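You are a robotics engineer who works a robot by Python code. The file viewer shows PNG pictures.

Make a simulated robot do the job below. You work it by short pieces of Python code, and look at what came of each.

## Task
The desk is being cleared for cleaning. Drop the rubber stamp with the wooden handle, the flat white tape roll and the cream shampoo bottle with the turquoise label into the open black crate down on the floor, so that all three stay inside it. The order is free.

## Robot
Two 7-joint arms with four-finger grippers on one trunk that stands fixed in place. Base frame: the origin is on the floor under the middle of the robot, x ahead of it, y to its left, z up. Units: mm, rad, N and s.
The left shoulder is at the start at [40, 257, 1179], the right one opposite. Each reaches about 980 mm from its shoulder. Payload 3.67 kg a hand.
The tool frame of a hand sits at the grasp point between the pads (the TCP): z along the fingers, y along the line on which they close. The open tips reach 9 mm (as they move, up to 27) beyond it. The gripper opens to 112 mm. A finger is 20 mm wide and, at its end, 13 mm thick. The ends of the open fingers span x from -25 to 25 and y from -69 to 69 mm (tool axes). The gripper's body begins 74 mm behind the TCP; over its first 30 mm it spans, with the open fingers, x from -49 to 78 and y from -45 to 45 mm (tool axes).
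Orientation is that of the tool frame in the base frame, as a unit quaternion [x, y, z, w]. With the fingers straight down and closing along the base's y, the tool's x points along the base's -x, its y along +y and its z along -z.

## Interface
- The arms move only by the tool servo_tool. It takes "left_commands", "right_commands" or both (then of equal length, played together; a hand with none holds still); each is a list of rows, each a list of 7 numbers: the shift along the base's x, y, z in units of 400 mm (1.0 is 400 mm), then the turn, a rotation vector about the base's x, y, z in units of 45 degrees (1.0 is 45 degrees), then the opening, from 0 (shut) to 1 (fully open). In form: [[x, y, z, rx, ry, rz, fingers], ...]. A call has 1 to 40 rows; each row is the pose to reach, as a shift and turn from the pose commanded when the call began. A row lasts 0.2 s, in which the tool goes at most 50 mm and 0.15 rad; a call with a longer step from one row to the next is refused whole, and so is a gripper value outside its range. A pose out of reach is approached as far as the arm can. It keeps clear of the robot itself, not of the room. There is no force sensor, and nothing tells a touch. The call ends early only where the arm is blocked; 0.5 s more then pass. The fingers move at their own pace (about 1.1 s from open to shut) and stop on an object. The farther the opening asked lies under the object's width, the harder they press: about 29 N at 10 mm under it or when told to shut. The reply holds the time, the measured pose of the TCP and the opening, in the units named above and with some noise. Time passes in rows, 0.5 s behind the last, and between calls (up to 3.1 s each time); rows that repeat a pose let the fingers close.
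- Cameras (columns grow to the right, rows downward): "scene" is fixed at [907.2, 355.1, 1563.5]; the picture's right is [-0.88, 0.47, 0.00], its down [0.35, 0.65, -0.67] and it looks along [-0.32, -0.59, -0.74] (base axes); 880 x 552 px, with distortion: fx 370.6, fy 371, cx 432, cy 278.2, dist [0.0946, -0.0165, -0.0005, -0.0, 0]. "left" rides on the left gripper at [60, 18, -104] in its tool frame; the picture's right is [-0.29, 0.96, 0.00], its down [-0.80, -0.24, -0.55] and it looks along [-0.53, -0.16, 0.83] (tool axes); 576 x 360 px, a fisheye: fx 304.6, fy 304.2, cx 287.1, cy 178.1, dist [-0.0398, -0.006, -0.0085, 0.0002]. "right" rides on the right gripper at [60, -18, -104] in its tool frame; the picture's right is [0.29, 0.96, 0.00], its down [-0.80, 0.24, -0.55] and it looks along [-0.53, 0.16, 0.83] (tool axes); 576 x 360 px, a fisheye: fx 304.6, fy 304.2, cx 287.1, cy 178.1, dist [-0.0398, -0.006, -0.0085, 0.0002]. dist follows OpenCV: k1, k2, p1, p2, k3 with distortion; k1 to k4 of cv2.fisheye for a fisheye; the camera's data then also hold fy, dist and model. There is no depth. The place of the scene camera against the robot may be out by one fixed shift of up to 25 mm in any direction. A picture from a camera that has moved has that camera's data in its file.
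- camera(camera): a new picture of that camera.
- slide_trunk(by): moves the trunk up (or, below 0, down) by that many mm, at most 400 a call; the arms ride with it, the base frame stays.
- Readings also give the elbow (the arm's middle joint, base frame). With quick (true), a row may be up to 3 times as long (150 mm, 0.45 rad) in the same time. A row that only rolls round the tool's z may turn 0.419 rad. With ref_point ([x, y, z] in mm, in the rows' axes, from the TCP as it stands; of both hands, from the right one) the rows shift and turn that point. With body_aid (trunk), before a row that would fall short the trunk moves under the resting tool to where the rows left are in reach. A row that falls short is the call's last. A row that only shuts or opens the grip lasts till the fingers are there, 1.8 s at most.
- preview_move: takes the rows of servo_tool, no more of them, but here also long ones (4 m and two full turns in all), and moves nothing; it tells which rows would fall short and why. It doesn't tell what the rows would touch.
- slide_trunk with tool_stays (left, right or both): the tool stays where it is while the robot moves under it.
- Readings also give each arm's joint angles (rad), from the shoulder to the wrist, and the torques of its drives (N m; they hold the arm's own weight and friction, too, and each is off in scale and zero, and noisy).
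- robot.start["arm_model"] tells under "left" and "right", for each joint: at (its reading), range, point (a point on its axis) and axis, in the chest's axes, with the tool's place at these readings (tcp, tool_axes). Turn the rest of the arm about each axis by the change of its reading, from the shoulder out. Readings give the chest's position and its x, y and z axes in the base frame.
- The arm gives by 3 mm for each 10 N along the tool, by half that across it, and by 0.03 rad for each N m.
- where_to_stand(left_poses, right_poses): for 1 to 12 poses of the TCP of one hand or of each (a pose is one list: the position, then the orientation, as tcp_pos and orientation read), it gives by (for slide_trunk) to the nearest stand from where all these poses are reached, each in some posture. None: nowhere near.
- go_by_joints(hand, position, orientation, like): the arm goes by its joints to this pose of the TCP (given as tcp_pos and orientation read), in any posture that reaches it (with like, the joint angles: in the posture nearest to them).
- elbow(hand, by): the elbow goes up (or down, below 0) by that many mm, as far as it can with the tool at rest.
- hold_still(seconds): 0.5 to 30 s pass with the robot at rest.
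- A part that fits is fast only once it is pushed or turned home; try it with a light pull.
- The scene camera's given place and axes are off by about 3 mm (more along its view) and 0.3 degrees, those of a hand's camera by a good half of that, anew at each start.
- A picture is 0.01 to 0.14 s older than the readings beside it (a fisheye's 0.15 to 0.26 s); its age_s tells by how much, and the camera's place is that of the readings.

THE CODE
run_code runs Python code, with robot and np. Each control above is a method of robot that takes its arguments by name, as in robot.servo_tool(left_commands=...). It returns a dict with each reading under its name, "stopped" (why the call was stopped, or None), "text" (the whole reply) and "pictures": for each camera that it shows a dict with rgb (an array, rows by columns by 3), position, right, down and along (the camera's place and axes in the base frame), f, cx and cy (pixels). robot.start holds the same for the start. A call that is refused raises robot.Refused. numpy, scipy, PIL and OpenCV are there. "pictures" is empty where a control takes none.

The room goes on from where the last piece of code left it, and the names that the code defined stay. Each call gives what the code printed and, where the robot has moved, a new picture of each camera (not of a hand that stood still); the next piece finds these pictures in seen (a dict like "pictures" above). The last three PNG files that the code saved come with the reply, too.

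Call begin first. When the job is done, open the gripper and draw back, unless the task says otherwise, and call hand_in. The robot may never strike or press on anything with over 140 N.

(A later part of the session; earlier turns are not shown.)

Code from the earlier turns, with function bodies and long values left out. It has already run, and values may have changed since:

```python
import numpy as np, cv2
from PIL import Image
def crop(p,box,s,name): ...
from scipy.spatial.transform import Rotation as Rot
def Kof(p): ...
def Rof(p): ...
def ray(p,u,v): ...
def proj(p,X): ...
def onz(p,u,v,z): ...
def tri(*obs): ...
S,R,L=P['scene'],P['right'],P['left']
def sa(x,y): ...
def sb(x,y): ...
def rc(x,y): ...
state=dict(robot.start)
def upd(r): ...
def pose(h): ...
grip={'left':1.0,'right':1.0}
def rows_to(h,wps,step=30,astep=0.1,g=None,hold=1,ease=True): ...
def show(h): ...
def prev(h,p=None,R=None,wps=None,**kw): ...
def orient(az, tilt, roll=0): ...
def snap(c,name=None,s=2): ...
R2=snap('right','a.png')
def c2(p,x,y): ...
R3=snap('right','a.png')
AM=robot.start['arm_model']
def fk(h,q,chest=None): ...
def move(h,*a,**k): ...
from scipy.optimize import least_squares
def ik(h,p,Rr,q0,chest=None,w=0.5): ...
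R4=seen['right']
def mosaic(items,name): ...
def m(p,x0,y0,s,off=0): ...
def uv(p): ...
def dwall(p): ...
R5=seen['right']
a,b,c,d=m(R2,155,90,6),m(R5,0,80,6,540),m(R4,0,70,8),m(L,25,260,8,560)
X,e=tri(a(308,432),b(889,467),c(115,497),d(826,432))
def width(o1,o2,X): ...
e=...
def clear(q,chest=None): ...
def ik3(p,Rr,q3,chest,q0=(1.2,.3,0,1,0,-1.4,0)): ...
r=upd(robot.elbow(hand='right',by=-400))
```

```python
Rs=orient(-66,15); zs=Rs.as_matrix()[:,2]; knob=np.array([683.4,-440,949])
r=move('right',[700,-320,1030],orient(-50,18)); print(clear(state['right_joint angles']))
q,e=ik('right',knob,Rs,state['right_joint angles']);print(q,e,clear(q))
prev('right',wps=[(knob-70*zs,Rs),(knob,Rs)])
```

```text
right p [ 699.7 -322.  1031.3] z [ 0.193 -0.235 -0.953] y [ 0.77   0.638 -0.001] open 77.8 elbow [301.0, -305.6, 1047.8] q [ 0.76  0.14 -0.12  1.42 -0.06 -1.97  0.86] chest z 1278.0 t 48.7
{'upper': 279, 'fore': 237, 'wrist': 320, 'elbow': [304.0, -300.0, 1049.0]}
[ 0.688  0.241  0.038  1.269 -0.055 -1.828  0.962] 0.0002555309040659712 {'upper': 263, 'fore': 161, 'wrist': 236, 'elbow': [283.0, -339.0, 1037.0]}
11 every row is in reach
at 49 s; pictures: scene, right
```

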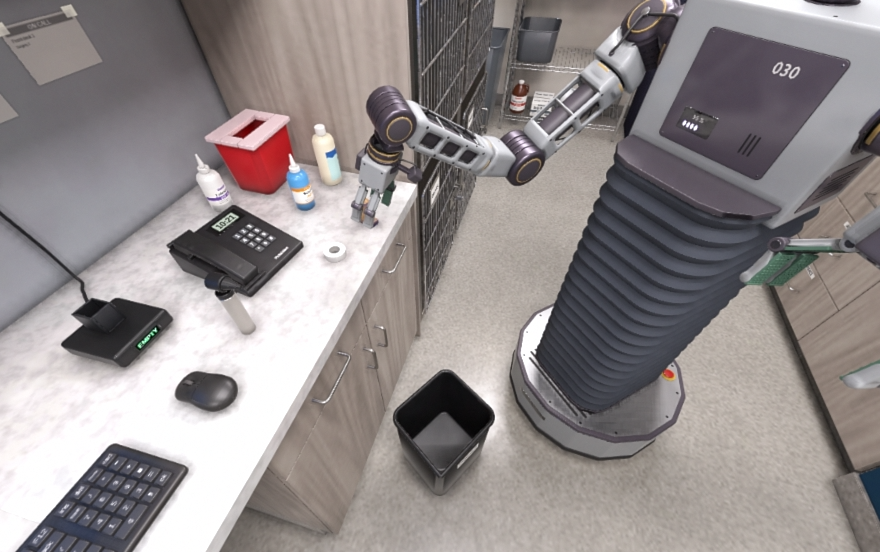

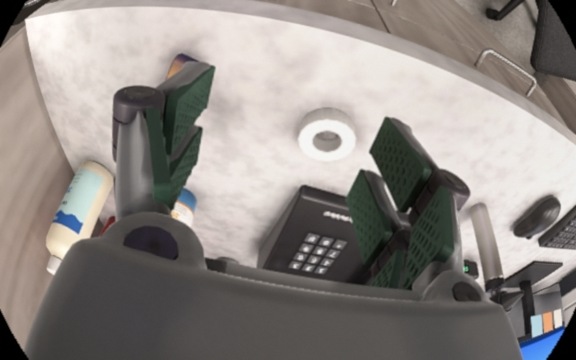

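```python
R6=seen['right']
r=move('right',knob-70*zs,Rs); print(clear(state['right_joint angles']))
from PIL import ImageDraw
def overlay(p,pts,name,s=2,box=None):
    box=box or (0,0,p['rgb'].shape[1],p['rgb'].shape[0])
    im=Image.fromarray(p['rgb']).crop(box); im=im.resize((int(im.width*s),int(im.height*s)),Image.BICUBIC); d=ImageDraw.Draw(im)
    for u,v in proj(p,pts):
        x=(u+.5-box[0])*s;y=(v+.5-box[1])*s; d.ellipse([x-2,y-2,x+2,y+2],outline='red')
    im.save(name)
R7=snap('right')
overlay(R7,[knob,pose('right')[0],[805.2,-356.5,901]],'a.png')
```

```text
right p [ 675.1 -423.3 1016.9] z [ 0.107 -0.235 -0.966] y [0.914 0.407 0.002] open 77.8 elbow [295.3, -335.1, 1049.8] q [ 0.74  0.22  0.03  1.39 -0.08 -1.99  0.95] chest z 1276.1 t 50.3
{'upper': 259, 'fore': 173, 'wrist': 240, 'elbow': [295.0, -334.0, 1046.0]}
at 50 s; pictures: scene, right, a.png
```

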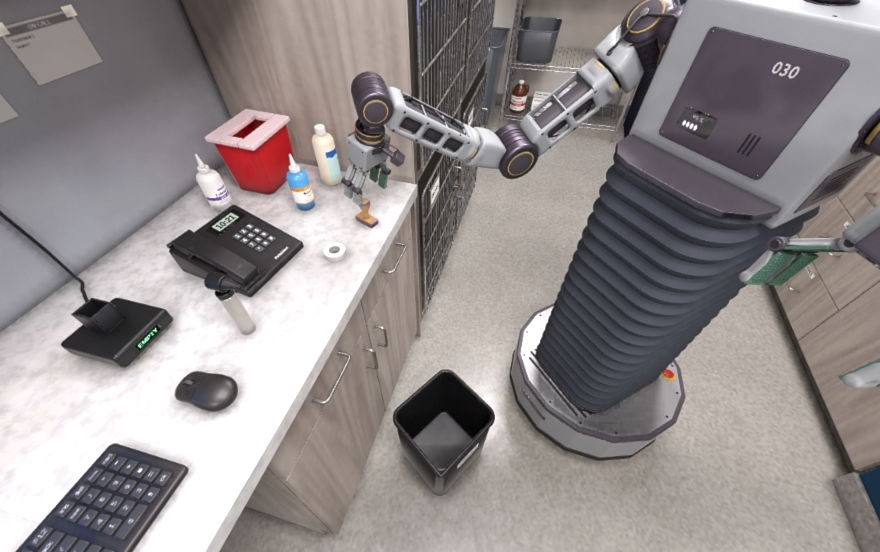

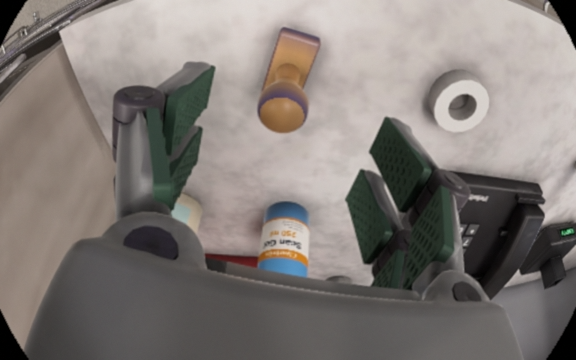

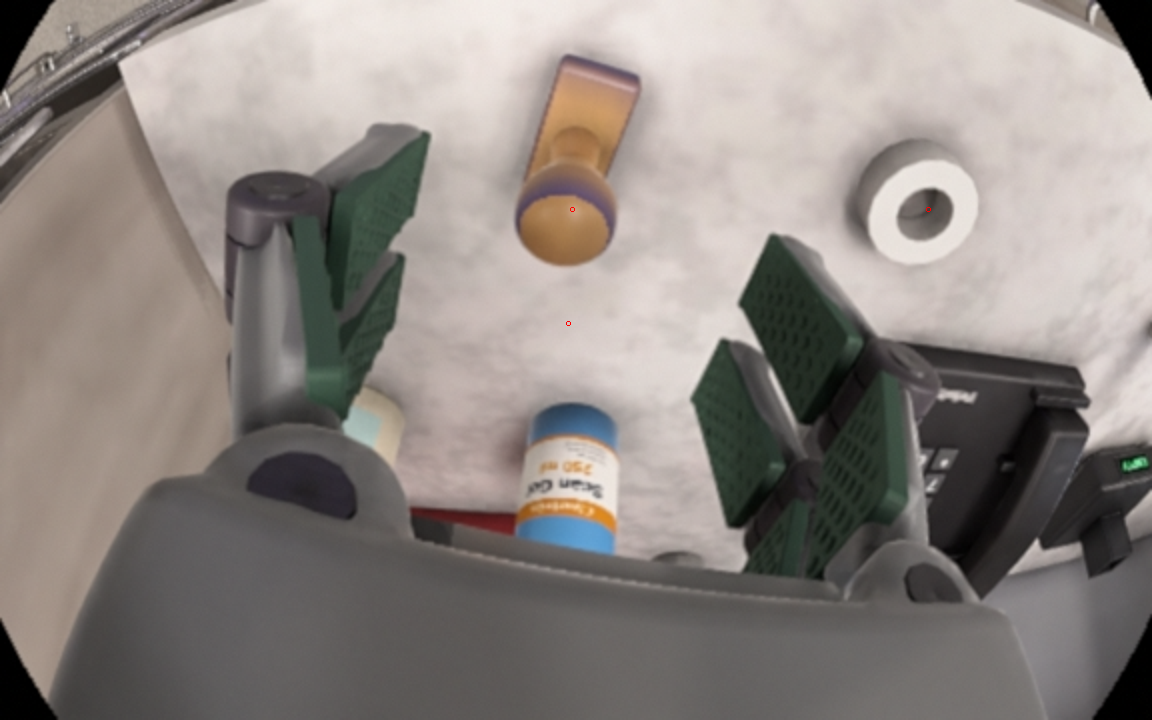

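```python
X,e=tri(c2(R2,640,113),c2(R3,383,104),(R5,231.5,94.5),c2(R7,565,215));print(X,e)
knob=onz(*c2(R7,565,215),949);print(knob)
r=move('right',knob+[0,0,-1],Rs,step=20,hold=2)
R8=snap('right'); overlay(R8,[knob,pose('right')[0]],'a.png')
```

```text
[ 682.9 -439.7  951.5] [0.7, 1.2, 0.8, 1.9]
[ 683.347 -443.136  949.   ]
right p [ 684.1 -441.5  946.4] z [ 0.107 -0.237 -0.966] y [0.913 0.409 0.   ] open 77.8 elbow [281.1, -336.0, 1033.8] q [ 0.68  0.23  0.05  1.28 -0.07 -1.83  0.95] chest z 1276.1 t 52.0
at 52 s; pictures: scene, right, a.png
```

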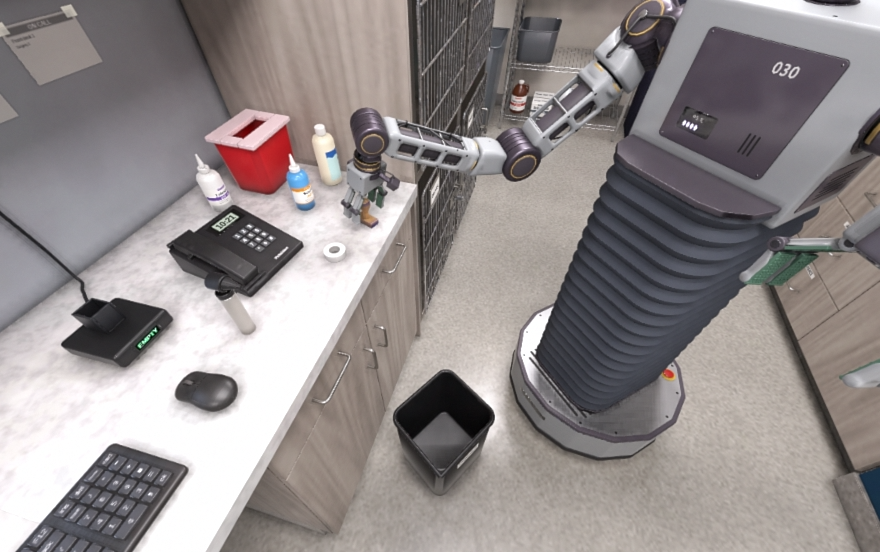

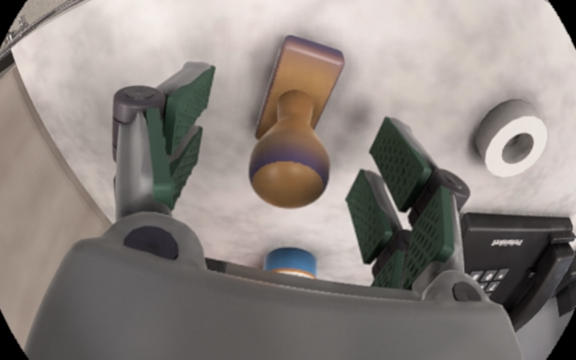

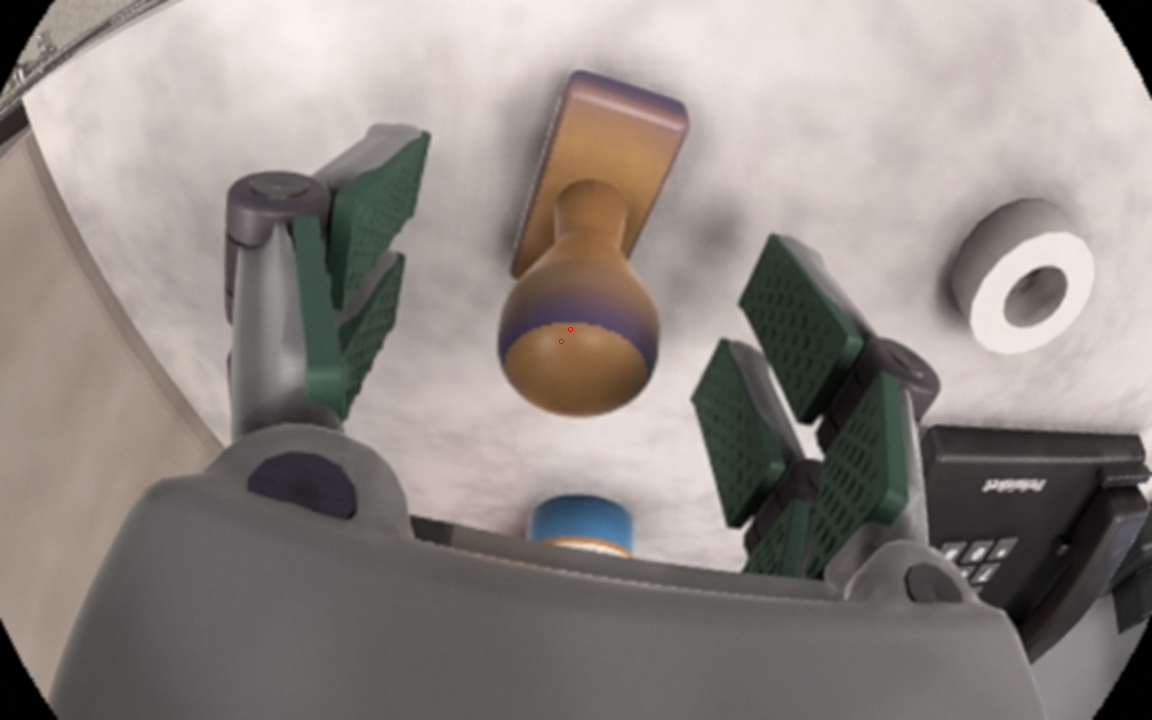

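```python
def setgrip(h,g,n=4,hold=2):
    g0=min(state[h+'_opening']/112,1.0); rows=[[0,0,0,0,0,0,float(g0+(g-g0)*(i+1)/n)] for i in range(n)]; rows+=[rows[-1]]*hold
    grip[h]=g; r=upd(robot.servo_tool(**{h+'_commands':rows})); show(h); return r
p,Rr=pose('right')
r=move('right',p+2*Rr.as_matrix()[:,1]+[0,0,1],Rr)
r=setgrip('right',0.1,n=6,hold=3)
snap('right','a.png')
p,Rr=pose('right')
r=move('right',p+[0,5,65],Rr,step=20)
```

```text
right p [ 685.7 -440.4  949. ] z [ 0.107 -0.237 -0.966] y [0.913 0.409 0.   ] open 77.8 elbow [284.4, -338.8, 1034.8] q [ 0.69  0.23  0.05  1.28 -0.07 -1.83  0.95] chest z 1276.1 t 52.5
right p [ 685.9 -439.9  948.6] z [ 0.102 -0.243 -0.965] y [ 0.913  0.408 -0.006] open 28.8 elbow [284.4, -338.8, 1034.8] q [ 0.69  0.23  0.04  1.28 -0.08 -1.83  0.95] chest z 1276.1 t 55.5
right p [ 687.4 -436.  1014.2] z [ 0.102 -0.243 -0.965] y [ 0.913  0.408 -0.006] open 28.8 elbow [302.1, -339.4, 1057.7] q [ 0.77  0.23  0.04  1.32 -0.09 -1.96  0.93] chest z 1276.1 t 56.9
at 57 s; pictures: scene, right, a.png
```

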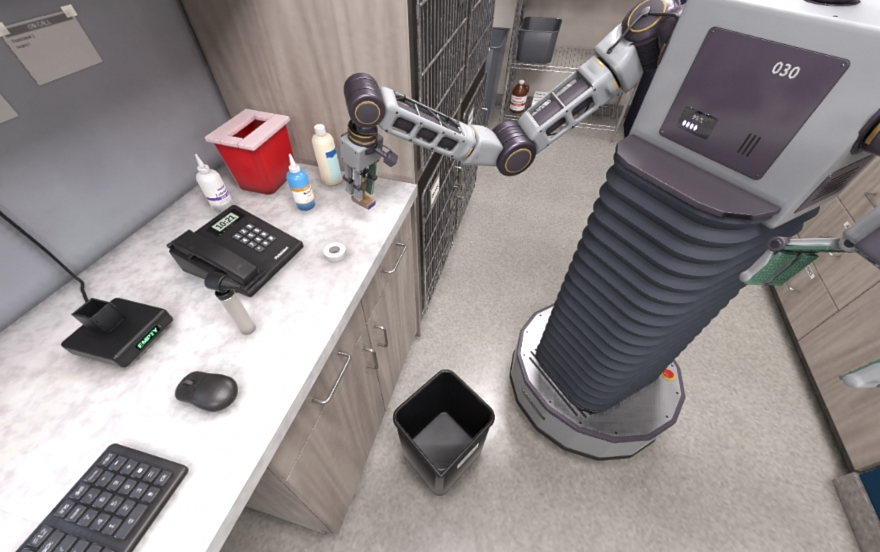

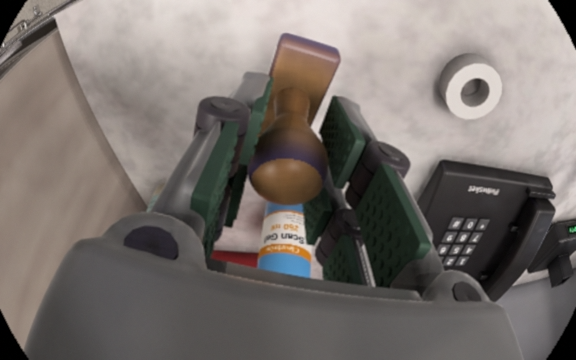

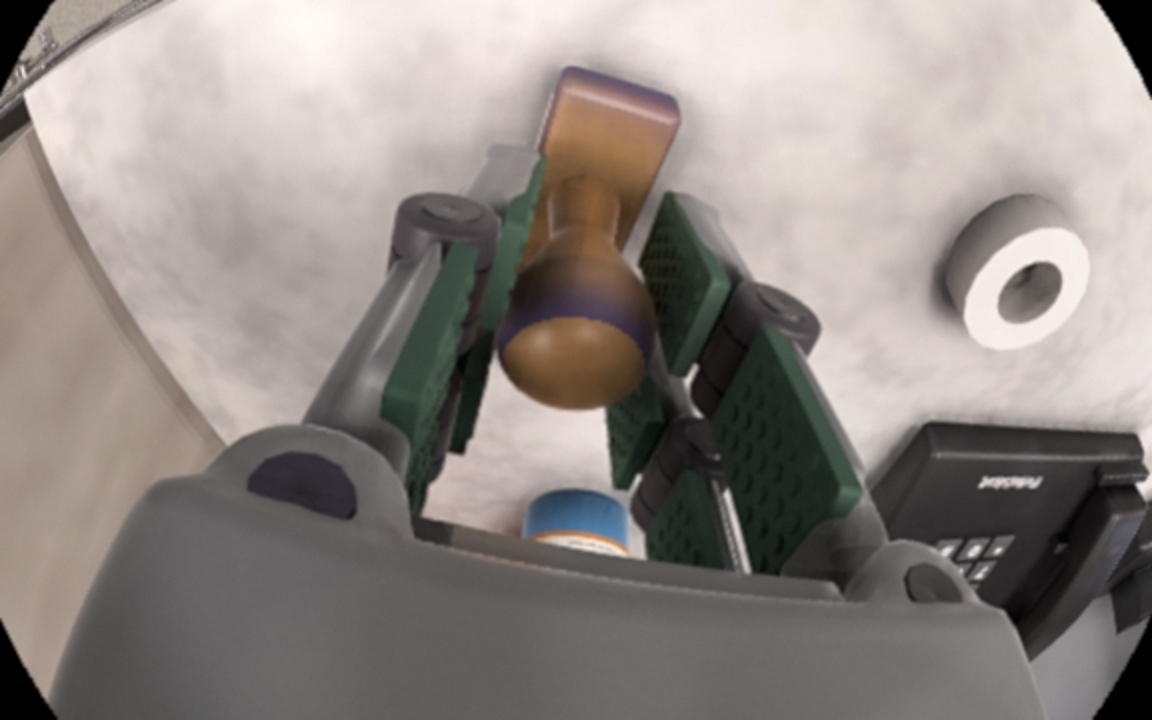

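```python
Rc=orient(15,10)
r=move('right',wps=[([660,-200,1000],orient(-20,20)),([625,-64,900],Rc)],step=35)
print(clear(state['right_joint angles']), state['trunk travel left (down, up)'])
r=upd(robot.slide_trunk(by=-395)); show('right'); show('left'); print(r['stopped'], state['trunk travel left (down, up)'])
```

```text
right p [623.  -65.7 898.1] z [ 0.168  0.048 -0.985] y [-0.259  0.966  0.003] open 28.8 elbow [244.7, -251.7, 992.9] q [ 0.53  0.03 -0.46  1.51  0.23 -1.8   0.23] chest z 1278.8 t 61.8
{'upper': 355, 'fore': 345, 'wrist': 467, 'elbow': [246.0, -250.0, 993.0]} [-400.0, 114.0]
right p [623.8 -65.3 504.4] z [ 0.167  0.048 -0.985] y [-0.257  0.966  0.003] open 28.8 elbow [244.5, -254.7, 599.4] q [ 0.54  0.04 -0.47  1.5   0.24 -1.79  0.24] chest z 885.3 t 67.2
left p [456.9 330.6 828.7] z [ 0.199 -0.075 -0.977] y [ 0.341  0.94  -0.003] open 112.2 elbow [129.7, 597.0, 914.0] q [ 1.86  1.4  -1.44  2.16 -1.39  1.69 -2.7 ] chest z 885.3 t 67.2
None [-5.0, 509.0]
at 67 s; pictures: scene, right, left
```

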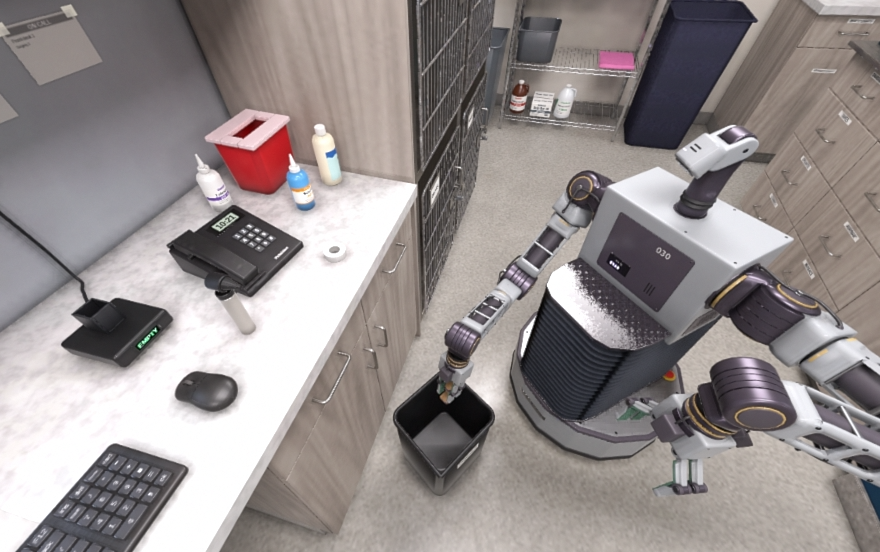

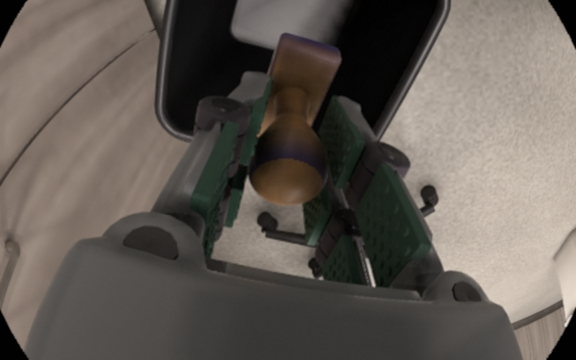

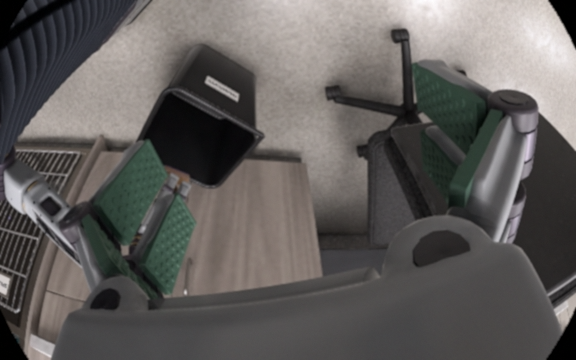

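```python
R9=seen['right'];L9=seen['left']
ca,sa_=np.cos(np.radians(15)),np.sin(np.radians(15)); CC=np.array([640,-60.])
def cr(p): p=np.atleast_2d(p); d=p[:,:2]-CC; return np.c_[d@[ca,sa_],d@[-sa_,ca],p[:,2]].round()
for q in [(170,5),(162,55),(160,100),(168,125),(190,137),(446,10),(425,60),(380,135)]: print(q,cr(onz(R9,*q,313)))
for q in [(262,135),(172,91),(212,185),(142,137),(235,163),(218,113)]: print('L',q,cr(onz(L9,*q,313)))
for z in (260,230,200): prev('right',[650,-57,z],Rc)
```

```text
(170, 5) [[ -18. -130.  313.]]
(162, 55) [[  39. -131.  313.]]
(160, 100) [[  96. -129.  313.]]
(168, 125) [[ 129. -117.  313.]]
(190, 137) [[139. -88. 313.]]
(446, 10) [[-99. 126. 313.]]
(425, 60) [[-38. 130. 313.]]
(380, 135) [[ 66. 125. 313.]]
L (262, 135) [[133. 112. 313.]]
L (172, 91) [[-114.   98.  313.]]
L (212, 185) [[ 118. -120.  313.]]
L (142, 137) [[-127.  -71.  313.]]
L (235, 163) [[128.  -7. 313.]]
L (218, 113) [[  9. 105. 313.]]
13 every row is in reach
15 every row is in reach
16 right hand would fall short: row 15, 16 (row 15: the arm is stretched; short by 8.0 mm and 0.0 rad; no clear posture reaches the last pose from here; with body_aid the robot looks for a place from which the rows are in reach)
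at 67 s; pictures: scene
```

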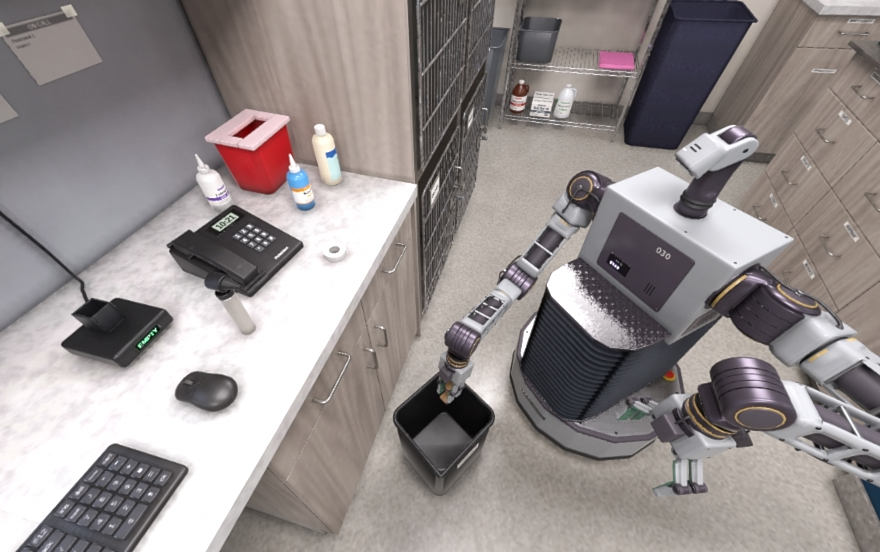

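```python
Rc=orient(15,8)
r=move('right',wps=[([650,-58,400],Rc),([651,-58,250],Rc)])
crop(snap('scene'),(370,300,550,520),4,'a.png')
```

```text
right p [653.  -58.4 249.9] z [ 0.136  0.034 -0.99 ] y [-0.258  0.966 -0.002] open 28.8 elbow [275.3, -204.1, 631.5] q [ 0.66 -0.12 -0.5   0.59  0.21 -1.1   0.14] chest z 885.3 t 70.6
at 71 s; pictures: scene, right, a.png
```

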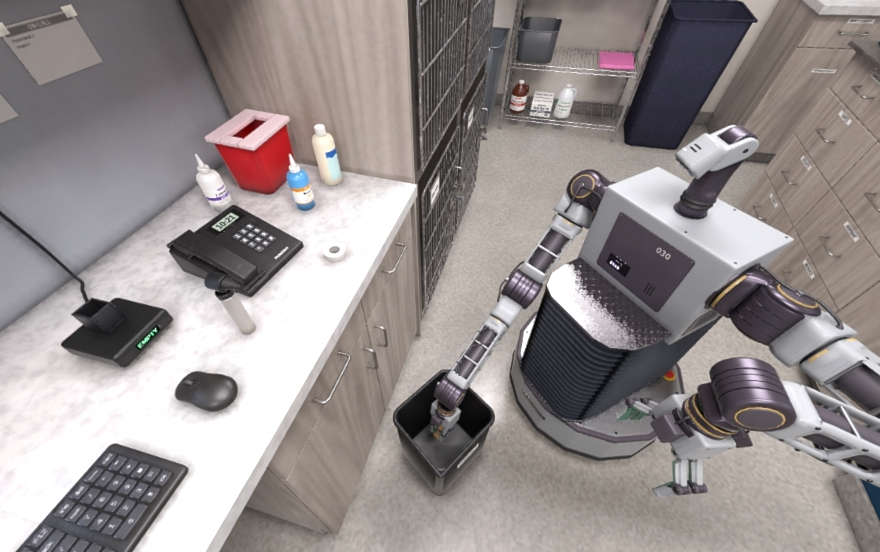

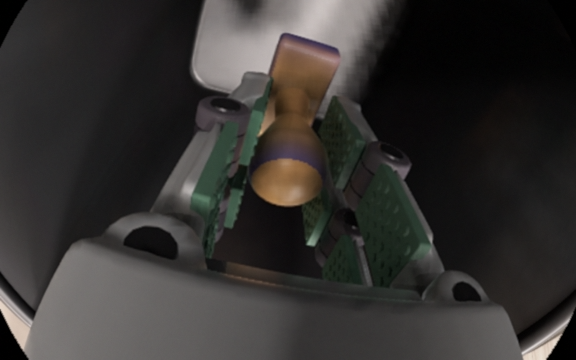

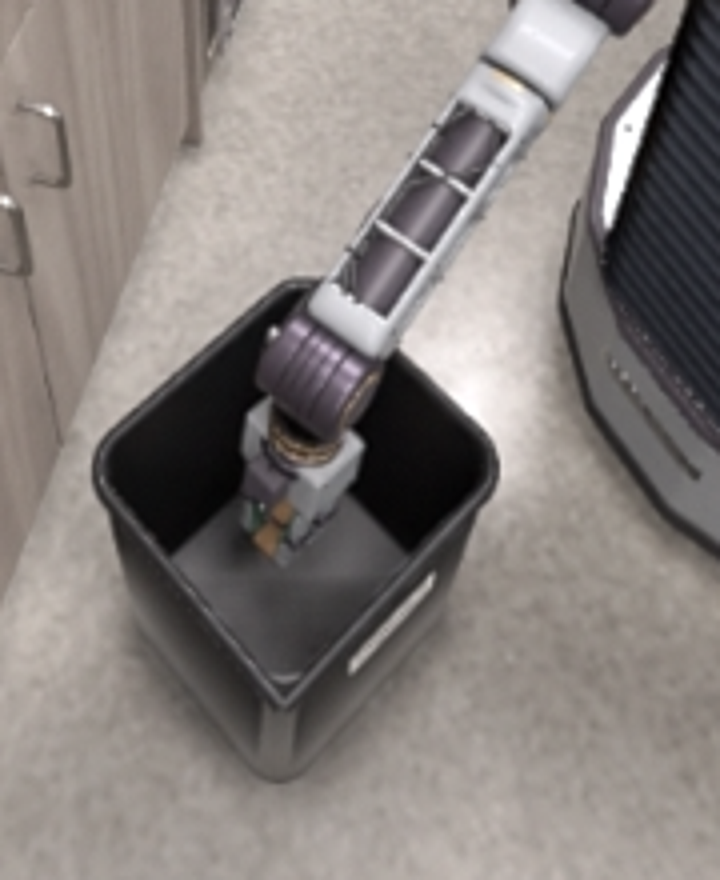

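```python
r=setgrip('right',0.7,n=4,hold=3)
snap('right','b.png')
r=move('right',wps=[([650,-58,400],Rc),([630,-64,480],orient(15,10))])
crop(snap('scene'),(370,300,550,520),4,'a.png')
```

```text
right p [652.9 -58.3 249.5] z [ 0.134  0.038 -0.99 ] y [-0.259  0.966  0.002] open 78.7 elbow [275.3, -204.1, 631.5] q [ 0.66 -0.12 -0.5   0.59  0.21 -1.1   0.14] chest z 885.3 t 73.0
right p [627.7 -65.1 479. ] z [ 0.166  0.04  -0.985] y [-0.256  0.967 -0.004] open 78.7 elbow [242.8, -249.8, 597.2] q [ 0.53  0.02 -0.46  1.44  0.22 -1.74  0.22] chest z 885.3 t 76.1
at 76 s; pictures: scene, right, b.png, a.png
```

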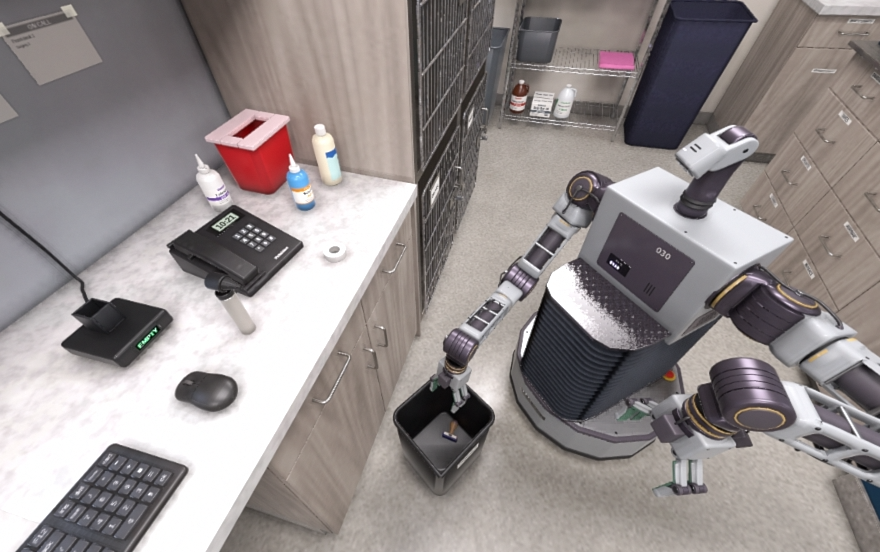

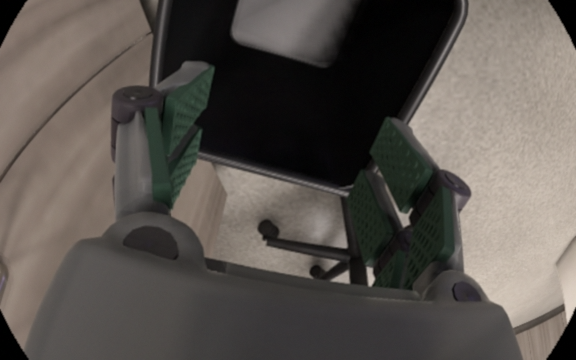

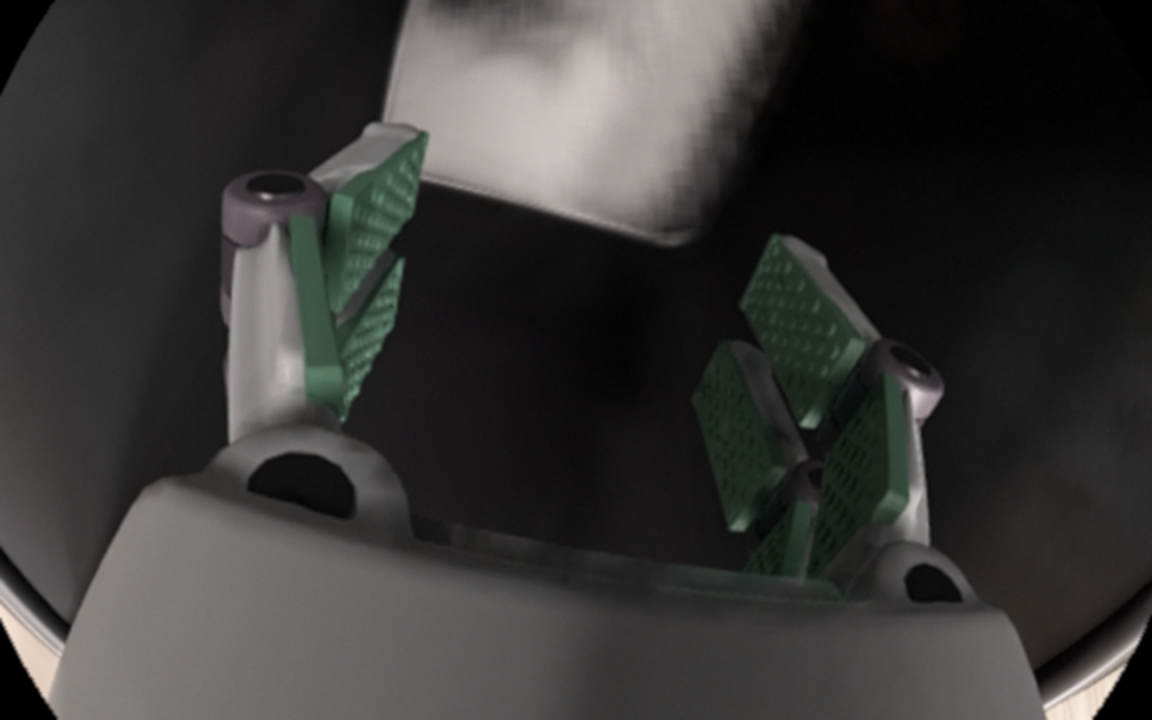

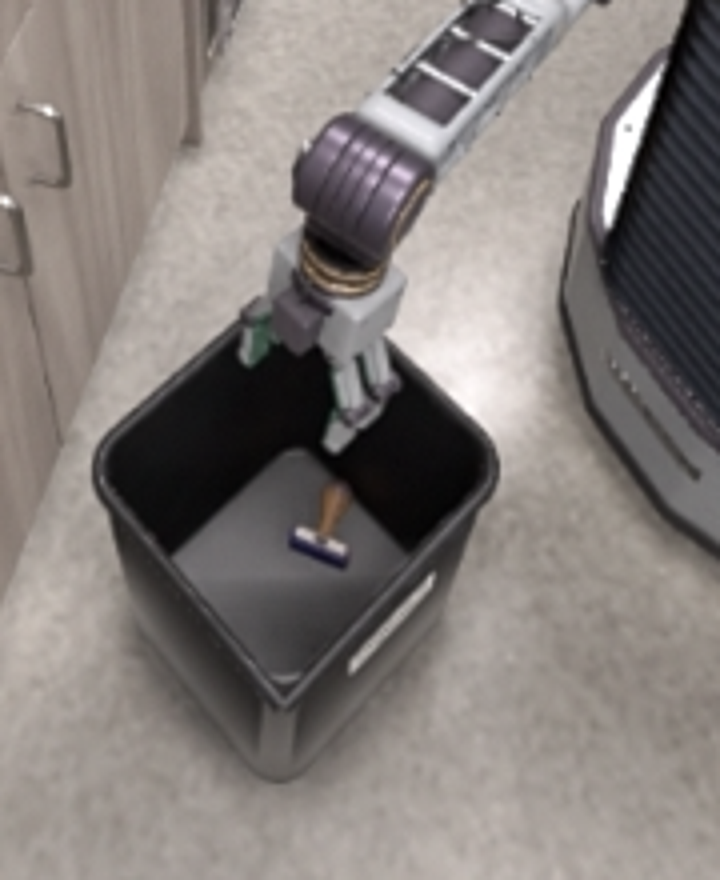

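```python
r=upd(robot.slide_trunk(by=350)); show('right')
# finger tip reach from the pictures
cam=dict(R8); cam.update(position=np.array([60,-18,-104.]),right=np.array([0.29,0.957,0]),down=np.array([-0.798,0.242,-0.553]),along=np.array([-0.529,0.160,0.833]))
for w,pts in [(112,[(336,130),(853,281)]),(78,[(430,133),(775,235)]),(29,[(545,155),(667,193)])]:
    for q,sg in zip(pts,(-1,1)):
        o,d=ray(*c2(cam,*q)); print(w,(o+d*(25-o[0])/d[0]).round(1))
print('corner',tri(c2(R,497,163),c2(R3,97,42),c2(R7,119,65),c2(R8,23,96),(R6,26,16)))
print('tape',tri(c2(R2,848,155),c2(R3,742,87),(R5,321.5,161),c2(R7,923,213),c2(R8,1034,295)))
Rt=orient(-25,10); tape=np.array([805,-357,901.])
prev('right',wps=[([660,-150,960],orient(-5,18)),([780,-345,985],Rt),([805,-357,905],Rt)])
r=move('right',wps=[([660,-150,960],orient(-5,18)),([785,-348,975],Rt)],g=0.8,step=35)
```

```text
right p [628.6 -66.1 826.7] z [ 0.164  0.039 -0.986] y [-0.255  0.967 -0.004] open 78.7 elbow [243.0, -252.1, 947.6] q [ 0.54  0.03 -0.48  1.45  0.23 -1.74  0.23] chest z 1232.4 t 81.0
112 [ 25.  -57.7  11.9]
112 [25.  58.9 11.4]
78 [ 25.  -40.1  24.5]
78 [25.  41.8 24.5]
29 [ 25.  -14.4  30.1]
29 [25.  14.6 28.6]
corner (array([ 478.3, -537.6,  886.7]), [0.9, 0.5, 3.3, 1.1, 4.2])
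tape (array([ 803.4, -356.8,  904. ]), [0.5, 1.6, 0.6, 2.6, 1.2])
26 every row is in reach
right p [ 784.2 -347.3  976.9] z [ 0.161 -0.076 -0.984] y [ 0.416  0.909 -0.002] open 89.6 elbow [357.4, -319.1, 1094.6] q [ 1.06  0.19 -0.14  0.87  0.16 -1.75  0.39] chest z 1231.9 t 85.0
at 85 s; pictures: scene, right, left
```

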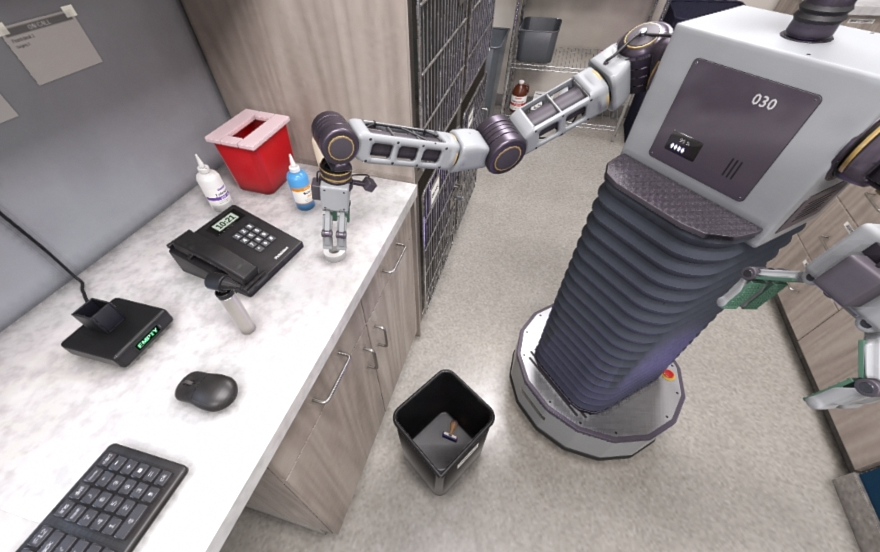

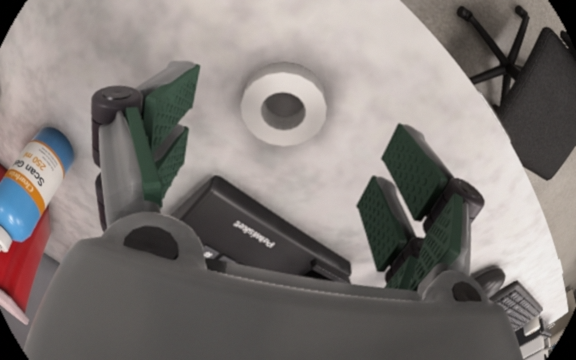

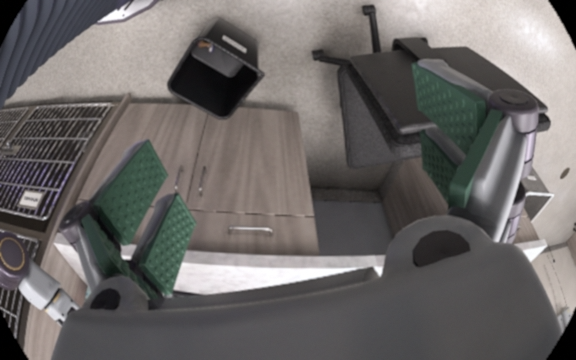

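```python
R10=snap('right'); crop(R10,(220,45,350,165),7,'b.png')
print(tri((R10,283.5,111),c2(R8,1034,295),c2(R7,923,213)))
print(tri((R10,283.5,111),c2(R3,742,87),c2(R2,848,155)))
tp=onz(R10,283.5,111,903);print(tp)
def ring(c,r,z,n=24): t=np.linspace(0,2*np.pi,n,endpoint=False); return np.c_[c[0]+r*np.cos(t),c[1]+r*np.sin(t),np.full(n,z)]
overlay(R10,np.r_[ring(tp,27.5,903),ring(tp,27.5,885)],'b.png',7,(220,45,350,165))
zt=Rt.as_matrix()[:,2]
tg=np.r_[tp[:2],897]-zt*21/(-zt[2]); print(tg)
r=move('right',tg-zt*22,Rt,step=20,hold=2)
R11=snap('right'); overlay(R11,np.r_[ring(tp,27.5,903),ring(tp,27.5,885)],'a.png',3,(80,30,500,300))
```

```text
(array([ 803.2, -356.8,  904.6]), [1.9, 0.9, 2.6])
(array([ 805.7, -356.3,  900.2]), [0.8, 0.4, 1.1])
[ 804.083 -355.139  903.   ]
[ 800.727 -353.574  918.   ]
right p [ 798.1 -354.   939.1] z [ 0.16  -0.072 -0.985] y [0.423 0.906 0.002] open 89.6 elbow [360.2, -315.4, 1100.1] q [ 1.09  0.18 -0.14  0.73  0.16 -1.64  0.39] chest z 1231.9 t 86.0
at 86 s; pictures: scene, right, b.png, a.png
```

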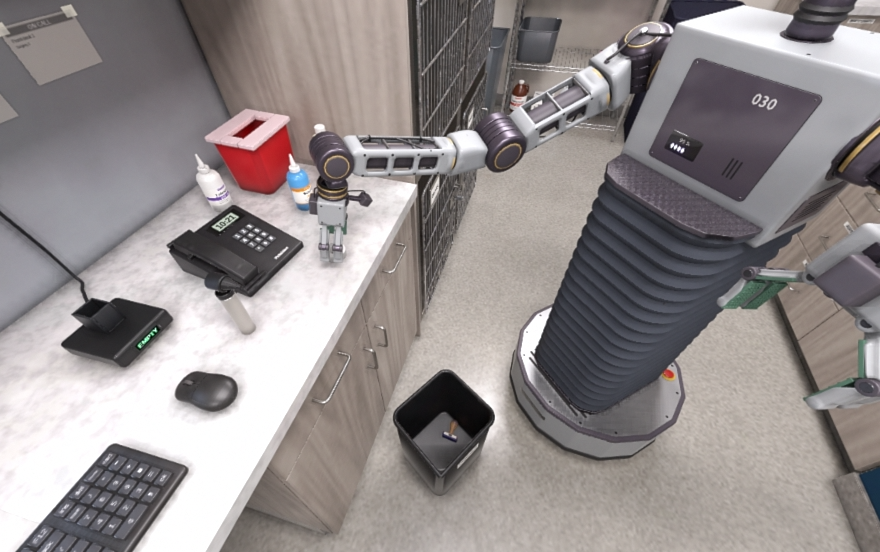

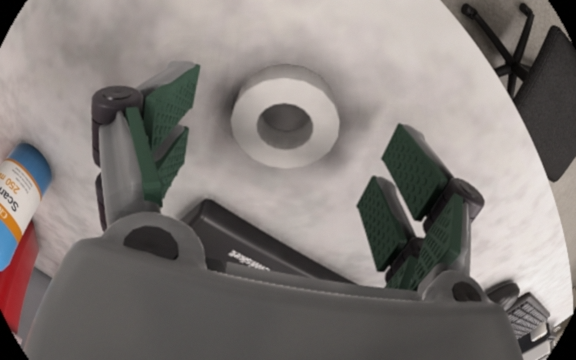

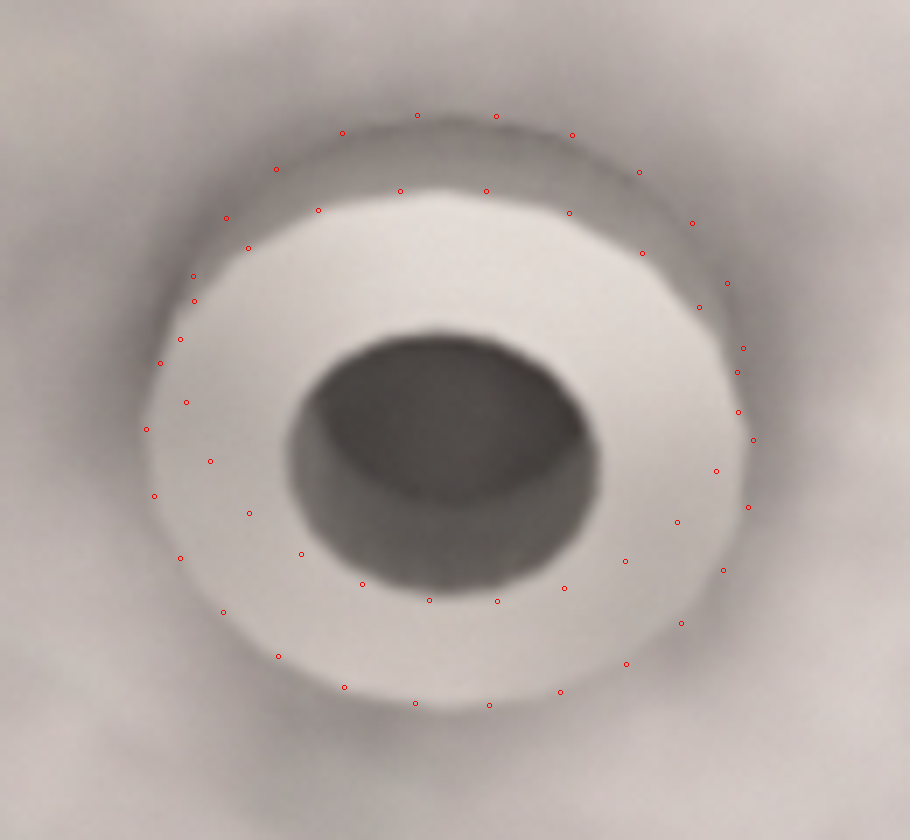

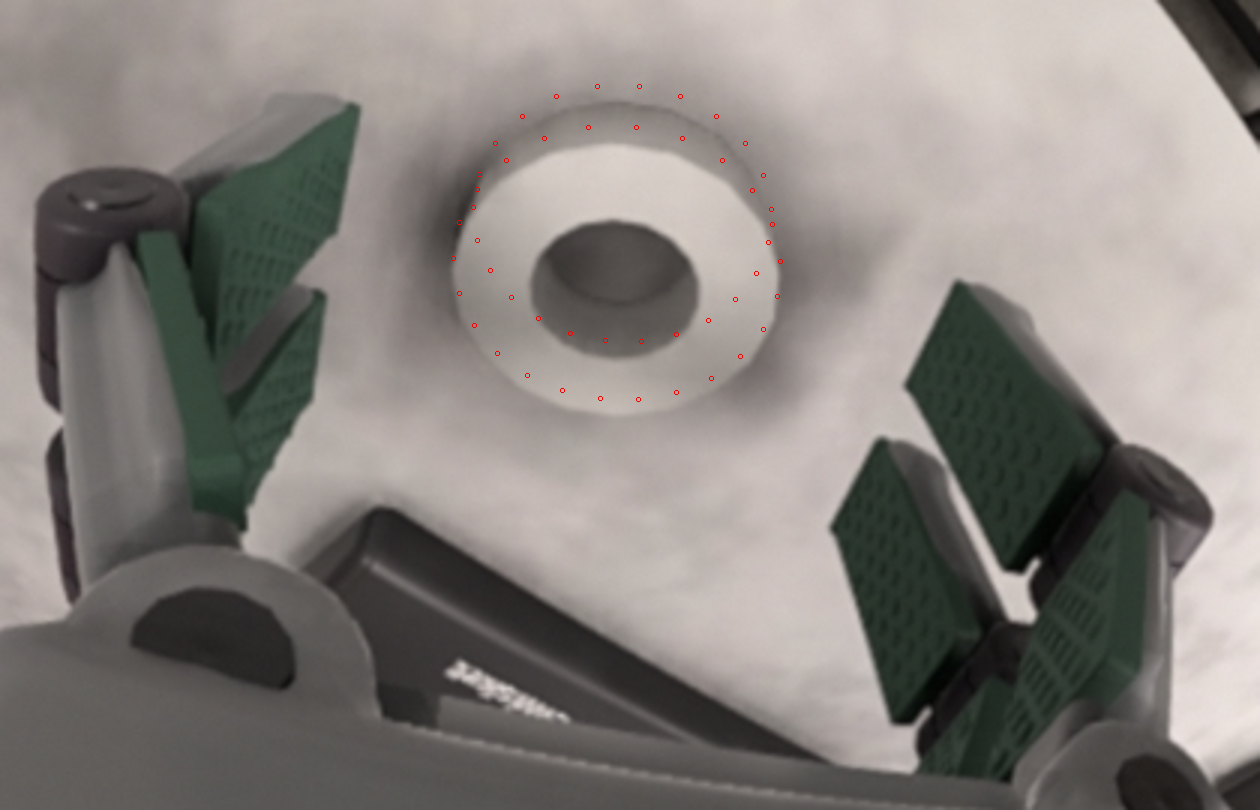

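```python
upd(robot.hold_still(seconds=0.7)); show('right')
R12=snap('right'); overlay(R12,np.r_[ring(tp,27.5,903),ring(tp,27.5,885)],'b.png',3,(80,30,500,300))
print(R11['position'],R12['position'],R11['along'],R12['along'])
print(onz(R12,80+615/3-.5,30+289/3-.5,903))
```

```text
right p [ 798.3 -353.8  938.4] z [ 0.16  -0.072 -0.985] y [0.423 0.906 0.002] open 89.6 elbow [359.2, -313.5, 1098.7] q [ 1.09  0.18 -0.14  0.73  0.16 -1.63  0.39] chest z 1231.9 t 86.7
[ 723.  -336.1 1031.5] [ 720.3 -337.  1031.6] [ 0.676 -0.134 -0.724] [ 0.675 -0.135 -0.725]
[ 803.917 -356.868  903.   ]
at 87 s; pictures: scene, b.png
```

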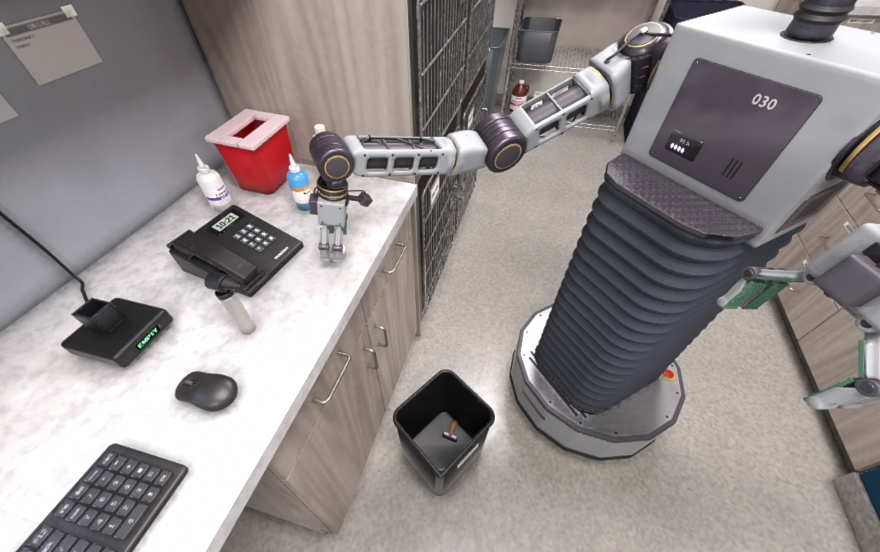

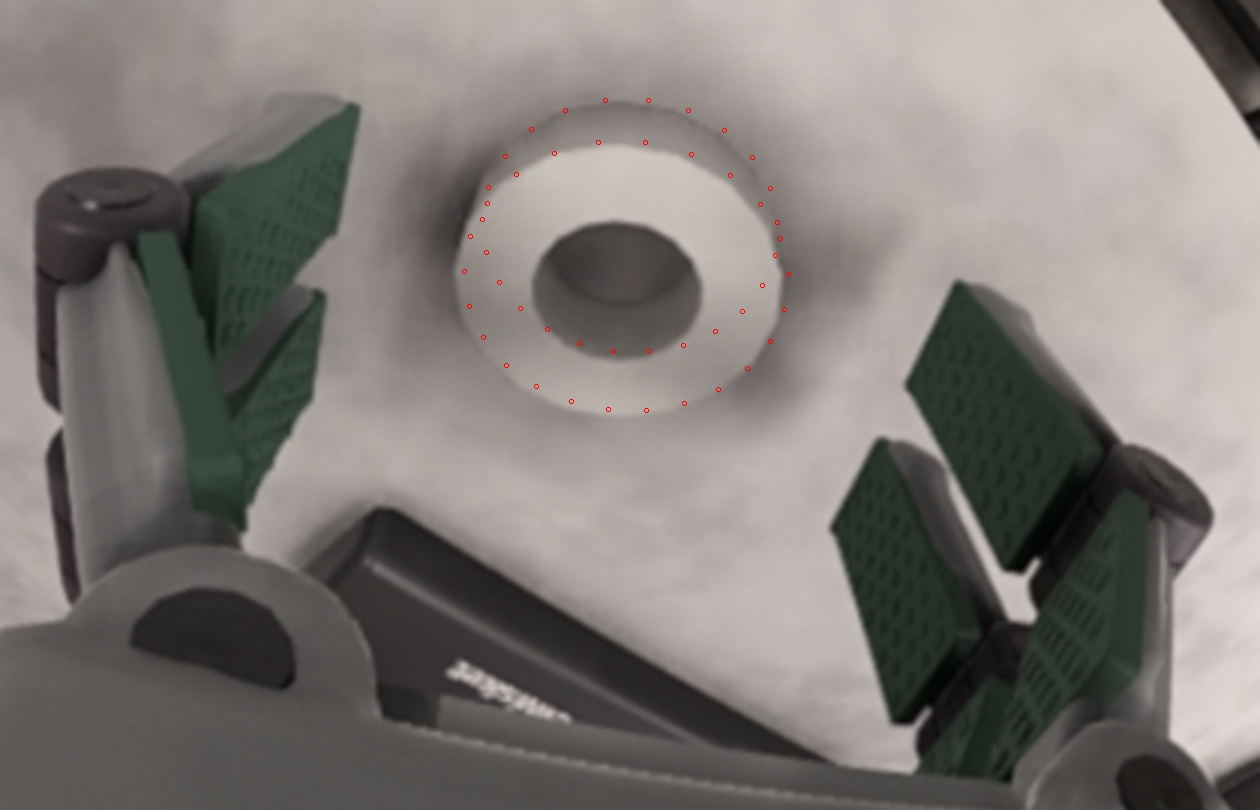

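```python
r=move('right',[801.5,-354.7,917.5],Rt,step=15,hold=2)
snap('right','a.png')
r=setgrip('right',0.35,n=6,hold=3)
snap('right','b.png')
```

```text
right p [ 801.5 -352.9  919.2] z [ 0.16  -0.072 -0.985] y [0.423 0.906 0.002] open 89.6 elbow [364.8, -313.6, 1103.2] q [ 1.09  0.18 -0.15  0.66  0.15 -1.58  0.38] chest z 1231.9 t 88.5
right p [ 801.6 -352.8  919.1] z [ 0.155 -0.073 -0.985] y [ 0.423  0.906 -0.001] open 50.3 elbow [365.4, -313.3, 1102.3] q [ 1.1   0.17 -0.15  0.65  0.15 -1.58  0.38] chest z 1231.9 t 91.7
at 92 s; pictures: scene, right, a.png, b.png
```

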